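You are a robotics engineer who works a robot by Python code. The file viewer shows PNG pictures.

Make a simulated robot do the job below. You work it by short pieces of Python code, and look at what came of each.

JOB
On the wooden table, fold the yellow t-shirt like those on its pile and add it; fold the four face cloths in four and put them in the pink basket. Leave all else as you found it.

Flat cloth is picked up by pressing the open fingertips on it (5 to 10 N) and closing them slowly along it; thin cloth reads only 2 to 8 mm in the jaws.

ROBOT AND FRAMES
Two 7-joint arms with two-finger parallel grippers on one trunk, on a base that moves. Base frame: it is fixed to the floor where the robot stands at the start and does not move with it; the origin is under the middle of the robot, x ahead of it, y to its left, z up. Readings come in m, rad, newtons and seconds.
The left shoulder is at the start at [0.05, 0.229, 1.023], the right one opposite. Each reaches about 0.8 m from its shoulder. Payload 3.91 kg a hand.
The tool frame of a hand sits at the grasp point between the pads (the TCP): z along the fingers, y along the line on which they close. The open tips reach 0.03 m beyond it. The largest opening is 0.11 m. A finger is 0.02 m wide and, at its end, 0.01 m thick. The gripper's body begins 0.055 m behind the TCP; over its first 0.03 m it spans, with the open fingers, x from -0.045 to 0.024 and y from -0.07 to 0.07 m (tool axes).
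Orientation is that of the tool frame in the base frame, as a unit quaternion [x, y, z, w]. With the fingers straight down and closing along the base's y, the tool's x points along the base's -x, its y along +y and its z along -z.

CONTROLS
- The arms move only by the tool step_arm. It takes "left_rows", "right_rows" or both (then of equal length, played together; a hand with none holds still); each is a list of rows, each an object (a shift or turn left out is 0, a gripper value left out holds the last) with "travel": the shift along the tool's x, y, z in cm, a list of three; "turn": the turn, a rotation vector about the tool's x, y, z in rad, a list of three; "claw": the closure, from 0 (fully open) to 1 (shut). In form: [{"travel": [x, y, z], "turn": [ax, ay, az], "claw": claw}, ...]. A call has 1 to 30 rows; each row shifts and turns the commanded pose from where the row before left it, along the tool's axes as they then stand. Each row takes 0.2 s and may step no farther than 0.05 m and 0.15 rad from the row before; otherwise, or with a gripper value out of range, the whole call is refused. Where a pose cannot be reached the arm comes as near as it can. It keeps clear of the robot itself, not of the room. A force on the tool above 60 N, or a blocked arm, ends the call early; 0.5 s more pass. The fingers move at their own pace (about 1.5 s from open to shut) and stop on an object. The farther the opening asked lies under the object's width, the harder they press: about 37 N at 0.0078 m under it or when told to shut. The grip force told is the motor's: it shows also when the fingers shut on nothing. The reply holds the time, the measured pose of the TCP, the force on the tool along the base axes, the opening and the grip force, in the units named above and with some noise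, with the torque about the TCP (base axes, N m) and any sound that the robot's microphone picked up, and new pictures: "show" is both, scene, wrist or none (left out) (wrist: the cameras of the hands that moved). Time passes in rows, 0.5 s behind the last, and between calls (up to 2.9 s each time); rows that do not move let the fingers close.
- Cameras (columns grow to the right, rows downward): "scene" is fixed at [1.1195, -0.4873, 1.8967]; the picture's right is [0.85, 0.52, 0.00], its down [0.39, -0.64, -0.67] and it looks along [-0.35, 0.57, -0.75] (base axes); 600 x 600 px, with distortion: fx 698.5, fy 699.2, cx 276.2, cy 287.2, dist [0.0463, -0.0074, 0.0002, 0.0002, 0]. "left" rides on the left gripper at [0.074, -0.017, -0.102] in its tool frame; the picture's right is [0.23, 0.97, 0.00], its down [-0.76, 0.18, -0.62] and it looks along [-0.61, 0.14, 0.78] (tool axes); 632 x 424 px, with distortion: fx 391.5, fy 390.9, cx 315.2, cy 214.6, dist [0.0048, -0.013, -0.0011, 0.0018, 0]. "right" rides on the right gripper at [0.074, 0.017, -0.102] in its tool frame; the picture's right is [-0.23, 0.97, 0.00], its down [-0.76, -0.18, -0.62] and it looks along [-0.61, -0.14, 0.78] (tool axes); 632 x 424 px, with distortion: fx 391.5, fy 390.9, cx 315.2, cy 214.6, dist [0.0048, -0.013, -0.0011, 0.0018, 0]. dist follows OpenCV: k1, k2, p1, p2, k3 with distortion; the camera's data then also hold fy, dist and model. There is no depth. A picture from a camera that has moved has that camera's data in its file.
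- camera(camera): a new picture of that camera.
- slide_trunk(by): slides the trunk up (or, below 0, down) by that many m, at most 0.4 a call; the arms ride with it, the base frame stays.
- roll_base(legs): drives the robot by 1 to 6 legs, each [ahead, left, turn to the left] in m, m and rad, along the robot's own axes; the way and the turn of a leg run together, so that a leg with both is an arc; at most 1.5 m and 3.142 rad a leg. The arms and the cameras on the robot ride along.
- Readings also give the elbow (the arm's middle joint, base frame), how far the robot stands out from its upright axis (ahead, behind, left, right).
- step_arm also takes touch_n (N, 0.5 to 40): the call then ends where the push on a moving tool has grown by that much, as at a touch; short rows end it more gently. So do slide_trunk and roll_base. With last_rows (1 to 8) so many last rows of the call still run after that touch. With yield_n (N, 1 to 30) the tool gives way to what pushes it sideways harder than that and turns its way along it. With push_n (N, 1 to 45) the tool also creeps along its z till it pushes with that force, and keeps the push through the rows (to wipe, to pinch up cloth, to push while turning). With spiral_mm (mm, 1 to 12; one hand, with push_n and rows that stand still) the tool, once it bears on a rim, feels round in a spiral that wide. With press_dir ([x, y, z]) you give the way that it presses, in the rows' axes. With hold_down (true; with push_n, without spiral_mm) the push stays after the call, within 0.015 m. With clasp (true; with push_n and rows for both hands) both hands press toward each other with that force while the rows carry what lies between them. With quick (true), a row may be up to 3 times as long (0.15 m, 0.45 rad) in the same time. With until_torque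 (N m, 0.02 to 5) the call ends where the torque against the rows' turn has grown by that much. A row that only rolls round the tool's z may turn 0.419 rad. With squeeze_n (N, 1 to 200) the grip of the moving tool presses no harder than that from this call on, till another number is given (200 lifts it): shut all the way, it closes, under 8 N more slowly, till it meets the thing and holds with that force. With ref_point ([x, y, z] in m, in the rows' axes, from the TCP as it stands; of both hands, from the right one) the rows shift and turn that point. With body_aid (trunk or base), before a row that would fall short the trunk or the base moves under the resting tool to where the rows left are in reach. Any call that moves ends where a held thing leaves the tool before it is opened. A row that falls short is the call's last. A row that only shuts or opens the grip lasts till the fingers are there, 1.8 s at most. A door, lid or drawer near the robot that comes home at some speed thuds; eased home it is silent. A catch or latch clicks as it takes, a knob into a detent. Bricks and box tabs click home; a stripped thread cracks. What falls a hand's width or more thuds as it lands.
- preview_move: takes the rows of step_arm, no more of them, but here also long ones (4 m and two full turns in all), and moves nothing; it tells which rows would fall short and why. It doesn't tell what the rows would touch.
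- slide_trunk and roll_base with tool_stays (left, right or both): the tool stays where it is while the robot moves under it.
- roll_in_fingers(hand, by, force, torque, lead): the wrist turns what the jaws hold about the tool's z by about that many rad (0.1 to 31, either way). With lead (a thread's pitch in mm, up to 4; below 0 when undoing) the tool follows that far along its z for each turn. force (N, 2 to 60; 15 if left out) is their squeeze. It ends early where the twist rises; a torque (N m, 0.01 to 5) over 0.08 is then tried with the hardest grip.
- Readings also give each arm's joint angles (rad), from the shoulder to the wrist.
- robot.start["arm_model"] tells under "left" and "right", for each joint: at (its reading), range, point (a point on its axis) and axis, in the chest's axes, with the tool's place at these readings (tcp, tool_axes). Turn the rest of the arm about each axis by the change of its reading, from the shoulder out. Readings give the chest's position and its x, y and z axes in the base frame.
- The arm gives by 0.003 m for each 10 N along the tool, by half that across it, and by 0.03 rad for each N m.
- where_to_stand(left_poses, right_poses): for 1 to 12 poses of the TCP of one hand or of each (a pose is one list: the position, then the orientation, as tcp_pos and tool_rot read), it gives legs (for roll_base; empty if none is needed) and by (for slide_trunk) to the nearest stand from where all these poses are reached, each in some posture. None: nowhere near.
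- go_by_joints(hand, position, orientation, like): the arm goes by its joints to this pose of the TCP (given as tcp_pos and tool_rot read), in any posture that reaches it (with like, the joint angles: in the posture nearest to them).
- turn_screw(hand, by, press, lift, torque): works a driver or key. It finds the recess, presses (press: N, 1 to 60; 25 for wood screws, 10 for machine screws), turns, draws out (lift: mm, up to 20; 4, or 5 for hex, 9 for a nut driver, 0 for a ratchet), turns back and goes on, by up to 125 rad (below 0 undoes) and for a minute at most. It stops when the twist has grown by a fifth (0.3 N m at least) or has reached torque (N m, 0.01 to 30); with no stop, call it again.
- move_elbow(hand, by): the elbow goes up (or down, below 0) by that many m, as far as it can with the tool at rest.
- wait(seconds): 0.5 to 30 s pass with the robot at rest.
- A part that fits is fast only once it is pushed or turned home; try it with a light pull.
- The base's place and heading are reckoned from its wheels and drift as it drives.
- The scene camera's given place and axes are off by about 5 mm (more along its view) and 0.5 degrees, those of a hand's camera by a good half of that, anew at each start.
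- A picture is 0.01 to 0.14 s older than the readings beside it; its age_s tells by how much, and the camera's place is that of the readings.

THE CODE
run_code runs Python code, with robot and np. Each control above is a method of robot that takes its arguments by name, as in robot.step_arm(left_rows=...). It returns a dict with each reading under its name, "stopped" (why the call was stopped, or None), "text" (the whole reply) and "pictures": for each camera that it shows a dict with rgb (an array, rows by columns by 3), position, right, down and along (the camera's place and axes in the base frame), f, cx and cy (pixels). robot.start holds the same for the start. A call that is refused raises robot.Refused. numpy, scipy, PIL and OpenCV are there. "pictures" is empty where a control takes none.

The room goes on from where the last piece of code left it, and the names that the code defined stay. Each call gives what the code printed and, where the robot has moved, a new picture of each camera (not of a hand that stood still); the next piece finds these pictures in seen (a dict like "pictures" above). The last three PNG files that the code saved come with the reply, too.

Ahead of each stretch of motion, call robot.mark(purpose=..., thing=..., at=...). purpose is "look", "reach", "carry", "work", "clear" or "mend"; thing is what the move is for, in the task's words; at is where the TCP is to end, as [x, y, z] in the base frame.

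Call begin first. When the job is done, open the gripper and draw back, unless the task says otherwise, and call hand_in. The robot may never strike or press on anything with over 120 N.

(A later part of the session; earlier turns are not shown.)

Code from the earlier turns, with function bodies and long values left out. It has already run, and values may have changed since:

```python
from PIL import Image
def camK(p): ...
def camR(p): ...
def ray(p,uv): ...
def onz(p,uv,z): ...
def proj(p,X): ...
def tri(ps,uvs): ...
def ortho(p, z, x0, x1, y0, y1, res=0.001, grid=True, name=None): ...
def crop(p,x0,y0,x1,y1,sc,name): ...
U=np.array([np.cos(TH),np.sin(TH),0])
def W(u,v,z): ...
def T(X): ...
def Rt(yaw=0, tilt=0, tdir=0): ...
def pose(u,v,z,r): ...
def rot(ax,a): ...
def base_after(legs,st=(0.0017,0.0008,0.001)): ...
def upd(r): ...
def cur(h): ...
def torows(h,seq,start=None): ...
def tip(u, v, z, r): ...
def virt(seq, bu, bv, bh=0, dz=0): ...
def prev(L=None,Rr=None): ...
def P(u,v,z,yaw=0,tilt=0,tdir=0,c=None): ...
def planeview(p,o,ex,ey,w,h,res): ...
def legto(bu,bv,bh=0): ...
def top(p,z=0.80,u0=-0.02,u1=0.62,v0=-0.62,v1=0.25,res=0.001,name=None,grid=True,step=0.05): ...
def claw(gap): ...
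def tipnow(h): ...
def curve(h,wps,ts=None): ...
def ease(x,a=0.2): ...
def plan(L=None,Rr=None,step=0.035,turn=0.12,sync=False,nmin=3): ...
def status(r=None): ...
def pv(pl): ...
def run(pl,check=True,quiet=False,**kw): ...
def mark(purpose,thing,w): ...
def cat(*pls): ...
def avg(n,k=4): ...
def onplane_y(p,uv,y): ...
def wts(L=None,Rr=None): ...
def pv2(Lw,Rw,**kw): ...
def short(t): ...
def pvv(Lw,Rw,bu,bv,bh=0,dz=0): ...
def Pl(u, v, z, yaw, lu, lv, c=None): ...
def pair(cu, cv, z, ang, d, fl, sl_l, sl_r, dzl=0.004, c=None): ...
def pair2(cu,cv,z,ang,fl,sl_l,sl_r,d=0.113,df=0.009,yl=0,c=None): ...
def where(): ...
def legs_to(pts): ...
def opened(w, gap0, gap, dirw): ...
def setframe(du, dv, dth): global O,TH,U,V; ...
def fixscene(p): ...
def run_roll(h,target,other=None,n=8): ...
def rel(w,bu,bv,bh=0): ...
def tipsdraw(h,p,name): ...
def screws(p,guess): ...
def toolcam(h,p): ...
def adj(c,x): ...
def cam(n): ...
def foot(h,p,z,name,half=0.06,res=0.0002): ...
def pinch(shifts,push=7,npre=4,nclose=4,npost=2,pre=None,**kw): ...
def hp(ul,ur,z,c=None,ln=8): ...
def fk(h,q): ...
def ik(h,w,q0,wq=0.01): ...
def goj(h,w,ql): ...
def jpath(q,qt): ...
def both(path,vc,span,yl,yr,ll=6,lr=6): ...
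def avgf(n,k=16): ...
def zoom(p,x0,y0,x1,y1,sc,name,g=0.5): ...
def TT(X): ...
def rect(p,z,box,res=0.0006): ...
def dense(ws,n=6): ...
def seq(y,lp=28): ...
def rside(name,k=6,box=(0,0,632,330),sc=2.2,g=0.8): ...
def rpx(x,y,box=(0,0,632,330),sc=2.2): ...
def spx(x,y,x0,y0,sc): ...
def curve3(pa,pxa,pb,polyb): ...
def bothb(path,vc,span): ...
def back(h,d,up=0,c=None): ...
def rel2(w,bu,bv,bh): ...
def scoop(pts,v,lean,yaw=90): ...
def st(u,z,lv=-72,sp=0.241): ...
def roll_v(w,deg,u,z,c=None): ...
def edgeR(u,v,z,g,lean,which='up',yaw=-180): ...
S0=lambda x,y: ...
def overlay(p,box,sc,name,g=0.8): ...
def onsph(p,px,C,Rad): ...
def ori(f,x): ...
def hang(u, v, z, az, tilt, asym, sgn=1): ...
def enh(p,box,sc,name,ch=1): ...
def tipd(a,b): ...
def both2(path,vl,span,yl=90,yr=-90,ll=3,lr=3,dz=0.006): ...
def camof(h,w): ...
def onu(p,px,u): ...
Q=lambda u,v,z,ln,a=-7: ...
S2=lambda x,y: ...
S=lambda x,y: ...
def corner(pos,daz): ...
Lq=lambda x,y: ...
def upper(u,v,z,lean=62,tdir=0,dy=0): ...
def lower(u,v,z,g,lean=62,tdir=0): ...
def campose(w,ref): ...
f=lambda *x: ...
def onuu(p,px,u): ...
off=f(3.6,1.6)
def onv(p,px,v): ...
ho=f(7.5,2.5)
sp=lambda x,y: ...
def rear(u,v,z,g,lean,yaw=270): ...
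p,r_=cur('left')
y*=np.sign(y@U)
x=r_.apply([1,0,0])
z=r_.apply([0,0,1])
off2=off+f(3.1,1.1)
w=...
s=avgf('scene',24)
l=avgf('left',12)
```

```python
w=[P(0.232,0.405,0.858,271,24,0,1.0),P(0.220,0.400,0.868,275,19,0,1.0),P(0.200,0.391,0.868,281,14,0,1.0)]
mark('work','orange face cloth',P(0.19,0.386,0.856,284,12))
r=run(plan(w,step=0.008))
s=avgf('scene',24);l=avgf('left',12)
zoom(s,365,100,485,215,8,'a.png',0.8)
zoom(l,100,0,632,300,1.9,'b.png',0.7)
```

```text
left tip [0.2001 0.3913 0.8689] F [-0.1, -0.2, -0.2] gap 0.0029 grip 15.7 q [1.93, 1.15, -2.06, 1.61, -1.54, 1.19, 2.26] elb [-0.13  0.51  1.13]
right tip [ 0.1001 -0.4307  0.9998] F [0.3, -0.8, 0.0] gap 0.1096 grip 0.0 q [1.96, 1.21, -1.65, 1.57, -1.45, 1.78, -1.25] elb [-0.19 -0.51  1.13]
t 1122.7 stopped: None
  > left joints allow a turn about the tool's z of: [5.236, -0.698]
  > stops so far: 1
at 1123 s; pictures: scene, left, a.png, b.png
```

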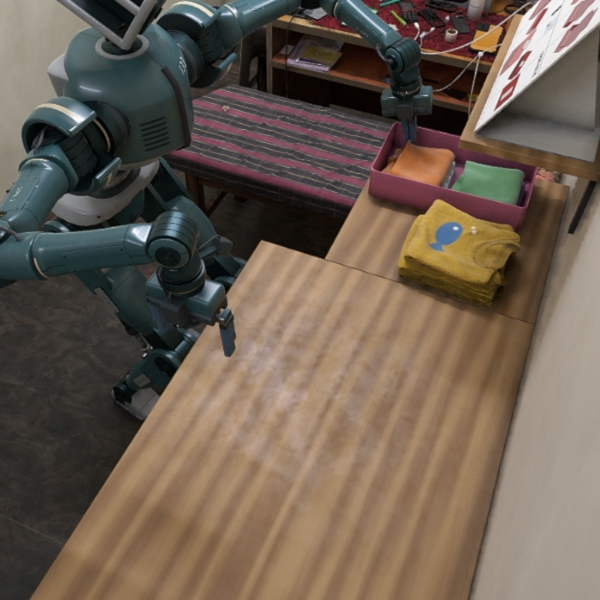

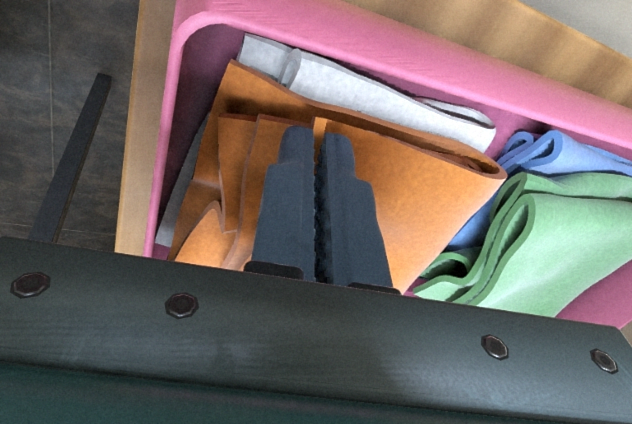

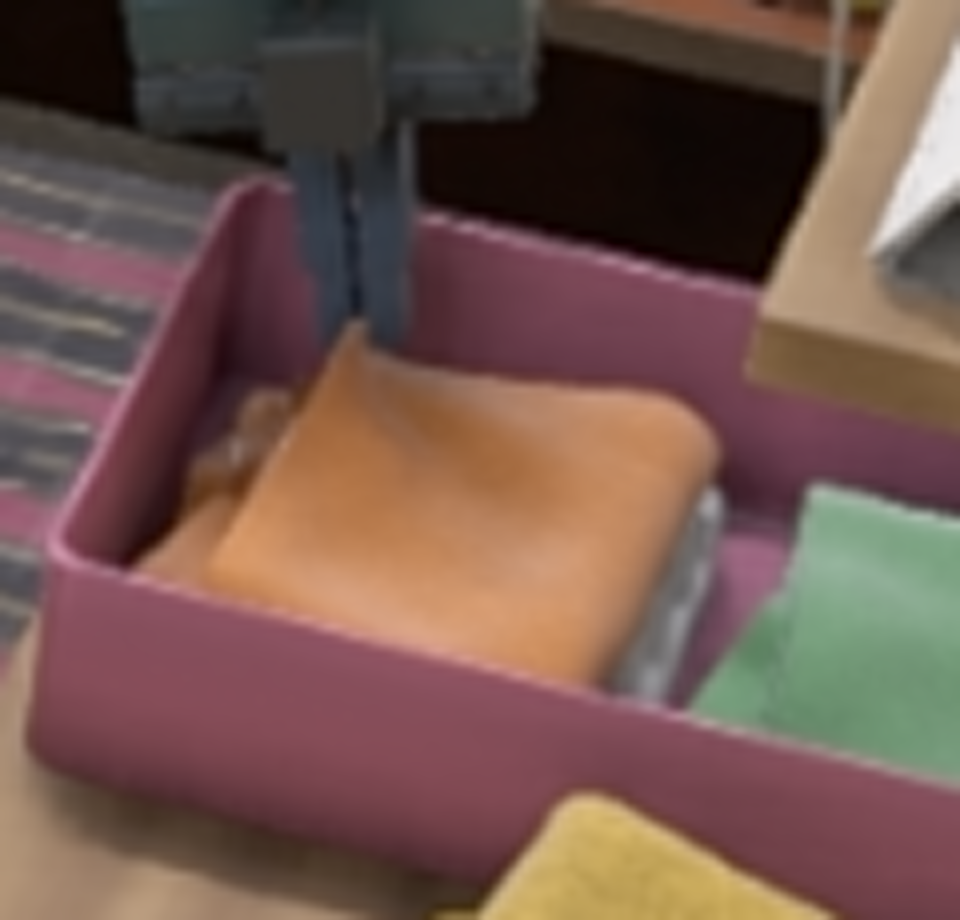

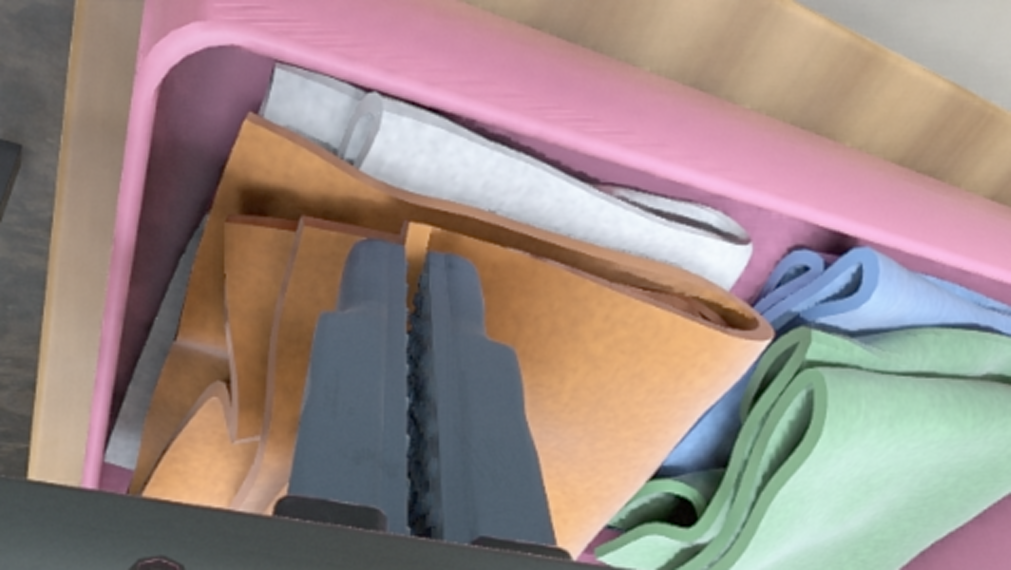

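```python
w=[P(0.192,0.389,0.865,283,12,0,1.0),P(0.187,0.388,0.854,284,10,0,1.0)]
mark('work','orange face cloth',w[-1])
r=run(plan(w,step=0.007),quiet=True)
p0,r0=cur('left');y=r0.apply([0,1,0]);y*=np.sign(y@U);z=r0.apply([0,0,1])
op=[(p0+y*(g-0.003)/2,r0,claw(g)) for g in (0.012,0.018,0.02,0.02)]
end=P(0.205,0.372,0.945,280,10,0,claw(0.07))
mark('clear','orange face cloth',end)
r=run({'left':op},quiet=True)
pb=op[-1][0]
w=[(pb+np.array([0,0,0.022]),r0,claw(0.021)),(pb+np.array([0,0,0.045]),r0,claw(0.025)),end]
r=run(plan(w,step=0.016))
s=avgf('scene',32);l=avgf('left',16)
zoom(s,365,100,485,215,8,'a.png',0.8)
zoom(l,100,0,632,300,1.9,'b.png',0.7)
```

```text
left tip [0.2045 0.3724 0.9462] F [-0.3, -0.1, 0.1] gap 0.0704 grip 0.1 q [2.04, 1.05, -1.99, 1.52, -1.42, 1.42, 2.22] elb [-0.11  0.49  1.16]
right tip [ 0.1001 -0.4307  0.9997] F [0.2, -0.9, 0.2] gap 0.1096 grip 0.1 q [1.95, 1.21, -1.65, 1.57, -1.45, 1.78, -1.25] elb [-0.2  -0.51  1.13]
t 1127.2 stopped: None
  > left joints allow a turn about the tool's z of: [5.236, -0.698]
  > stops so far: 1
at 1127 s; pictures: scene, left, a.png, b.png
```

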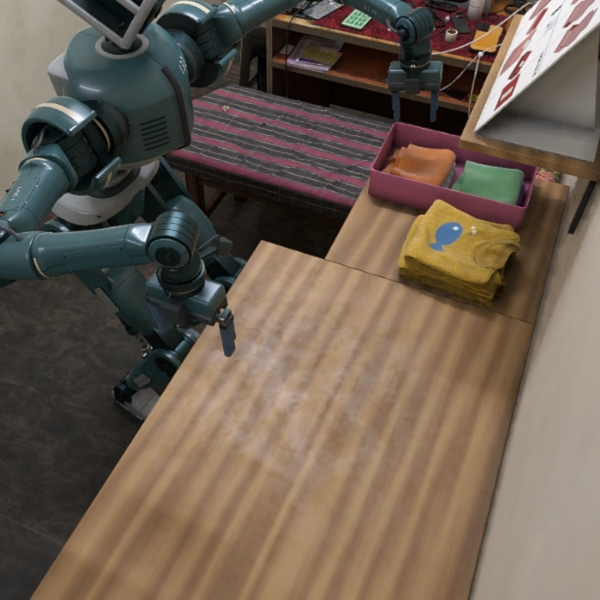

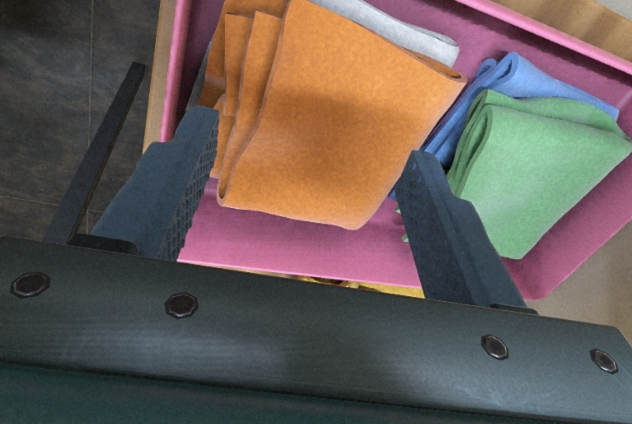

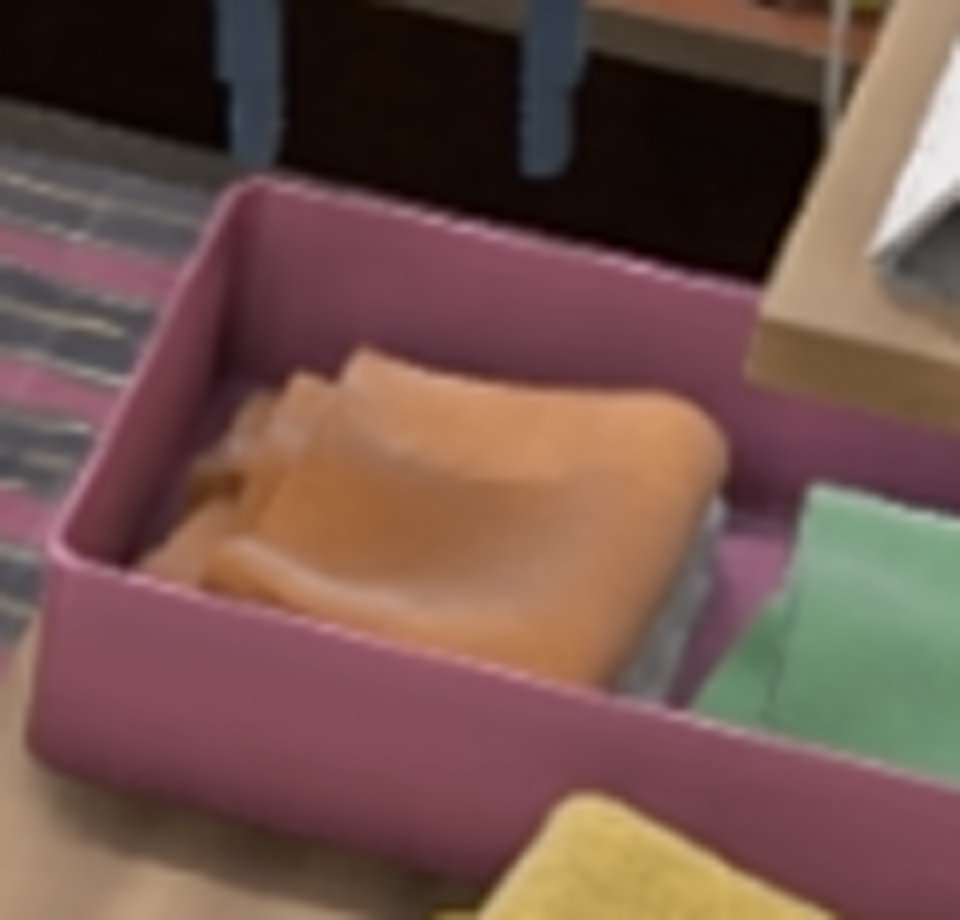

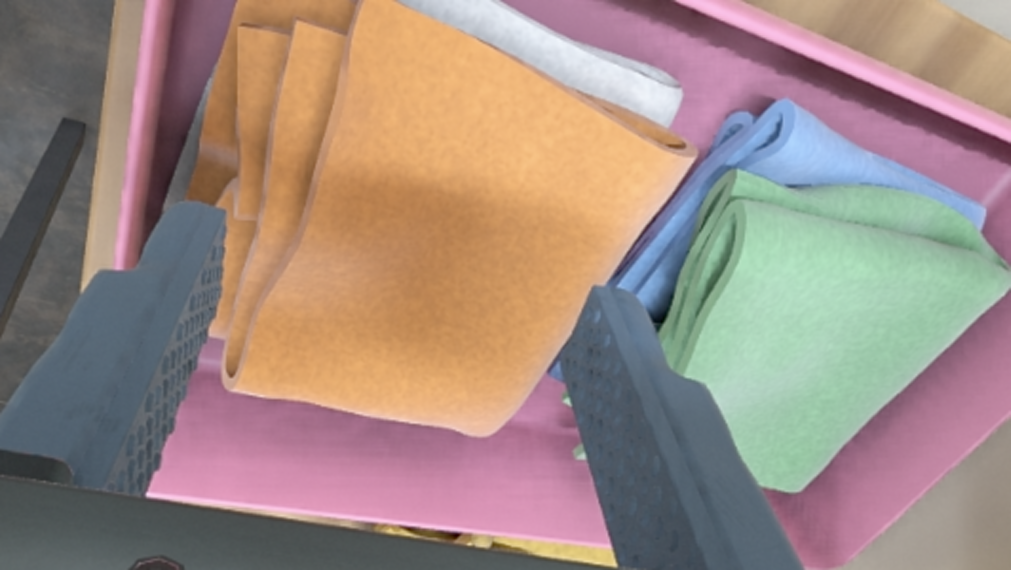

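```python
sp=lambda x,y:f(365+x/8,100+y/8)-off2
for nm,a_,b_ in (('L4',sp(360,347),f(293,-6)),('L3',sp(297,374),f(255.5,10.5)),('L2',sp(252,398),f(225,13))):
    X,e=tri([s,l],[a_,b_-ho]);print(nm,T(X).round(3),e)
for nm,px,z_ in (('L1 edge',(224,0),0.825),('L1 edge2',(200,100),0.825),('L1 tube',(211,176),0.835),('L4 tube',(220,205),0.855),('fold tube',(357,229),0.85),('fold loose',(466,79),0.85),('rim',(172,60),0.884)):
    print(nm,T(onz(l,f(*px)-ho,z_)[0]).round(3))
```

```text
L4 [0.194 0.405 0.853] [array([-1.7,  0. ]), array([8.2, 1.1])]
L3 [0.179 0.39  0.849] [array([-1.6, -0.1]), array([7.9, 1.2])]
L2 [0.166 0.382 0.842] [array([-2.2, -0.3]), array([10.5,  1.8])]
L1 edge [0.16  0.382 0.825]
L1 edge2 [0.16  0.32  0.825]
L1 tube [0.179 0.27  0.835]
L4 tube [0.188 0.262 0.855]
fold tube [0.299 0.262 0.85 ]
fold loose [0.307 0.399 0.85 ]
rim [0.142 0.364 0.884]
at 1127 s; pictures: none, as the robot has not moved
```

```python
w=[P(0.15,0.345,0.995,274,14,0,claw(0.10)),P(0.06,0.30,1.02,265,16,0,0.0)]
mark('clear','pink basket',w[-1])
r=run(plan(w,step=0.03))
s=avgf('scene',48);l=avgf('left',16)
zoom(s,350,105,550,320,4.5,'a.png',0.8)
zoom(l,0,0,632,300,1.6,'b.png',0.7)
s0=robot.start['pictures']['scene']['rgb']
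Image.fromarray(np.hstack([s0,s['rgb']])).save('c.png')
```

```text
left tip [0.0595 0.2994 1.0187] F [-0.4, -0.2, 0.1] gap 0.1091 grip 0.1 q [2.33, 1.29, -1.87, 2.19, -1.39, 1.63, 2.42] elb [-0.18  0.53  1.16]
right tip [ 0.1001 -0.4306  0.9997] F [0.2, -0.8, 0.1] gap 0.1096 grip 0.1 q [1.95, 1.21, -1.65, 1.57, -1.45, 1.78, -1.25] elb [-0.2  -0.51  1.13]
t 1129.2 stopped: None
  > left joints allow a turn about the tool's z of: [5.411, -0.524]
  > stops so far: 1
at 1129 s; pictures: scene, left, a.png, b.png, c.png
```

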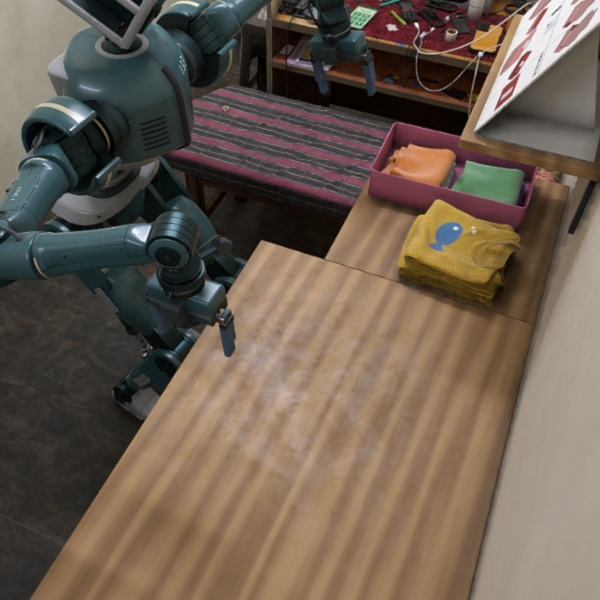

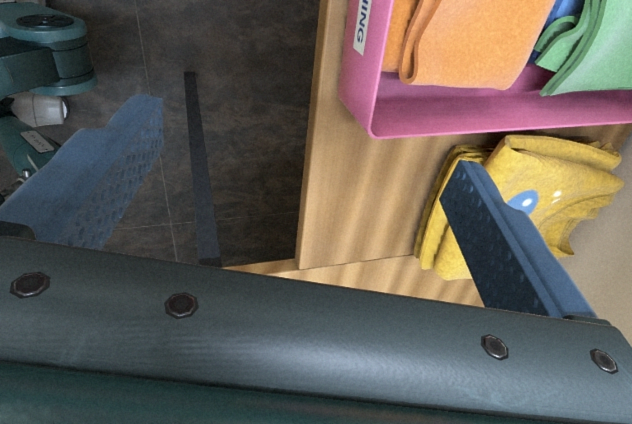

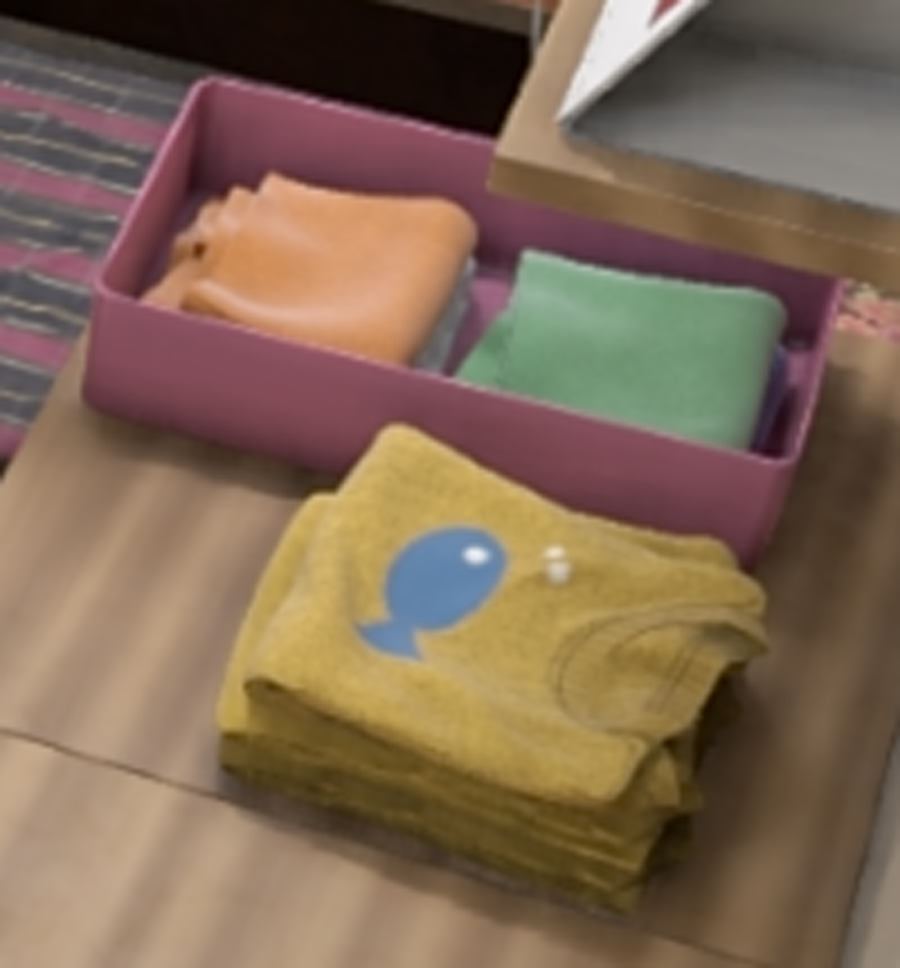

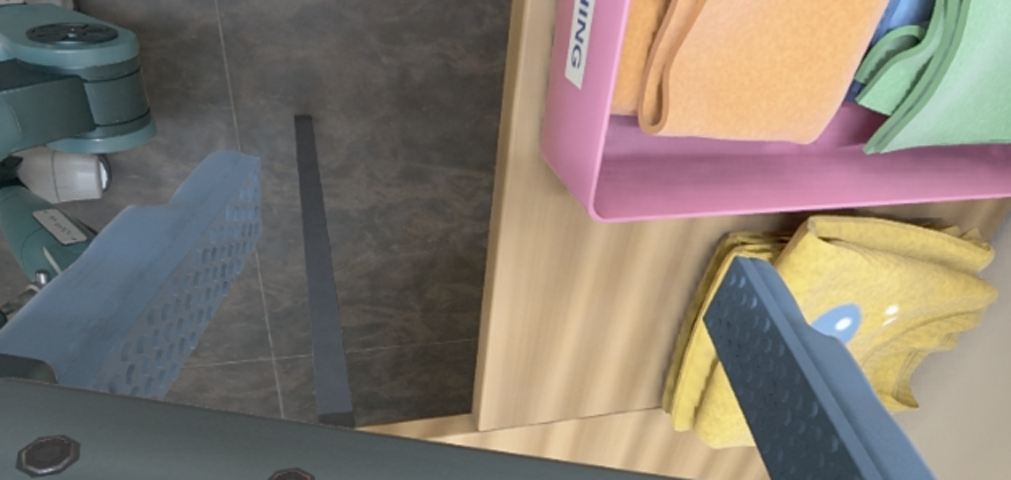

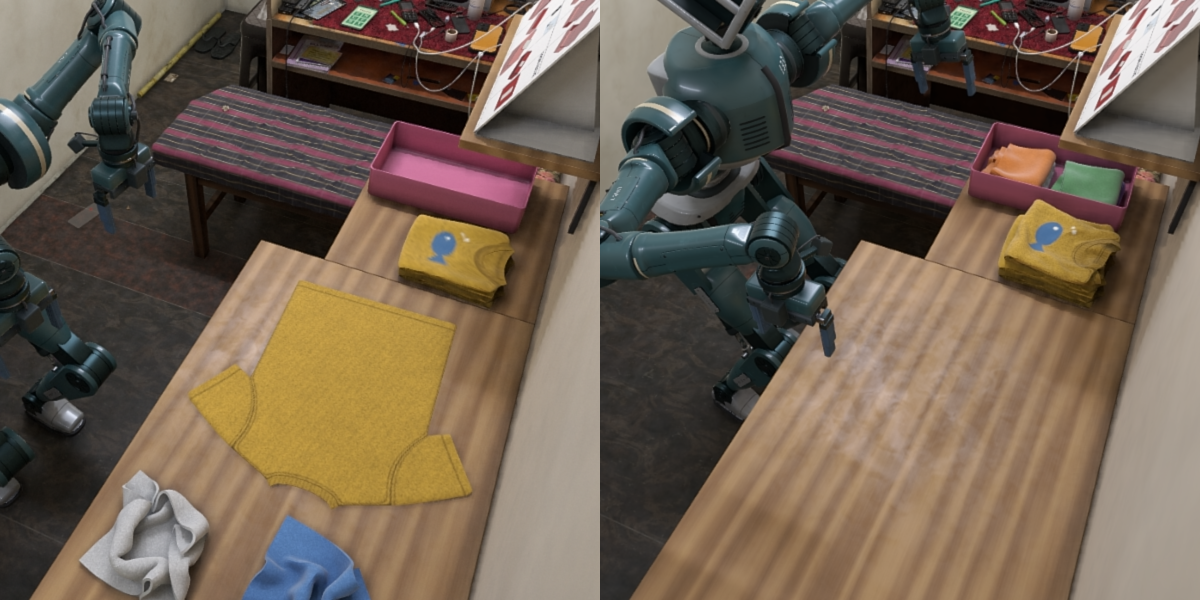

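Request:
hand_in()

```text
Handed in.
```

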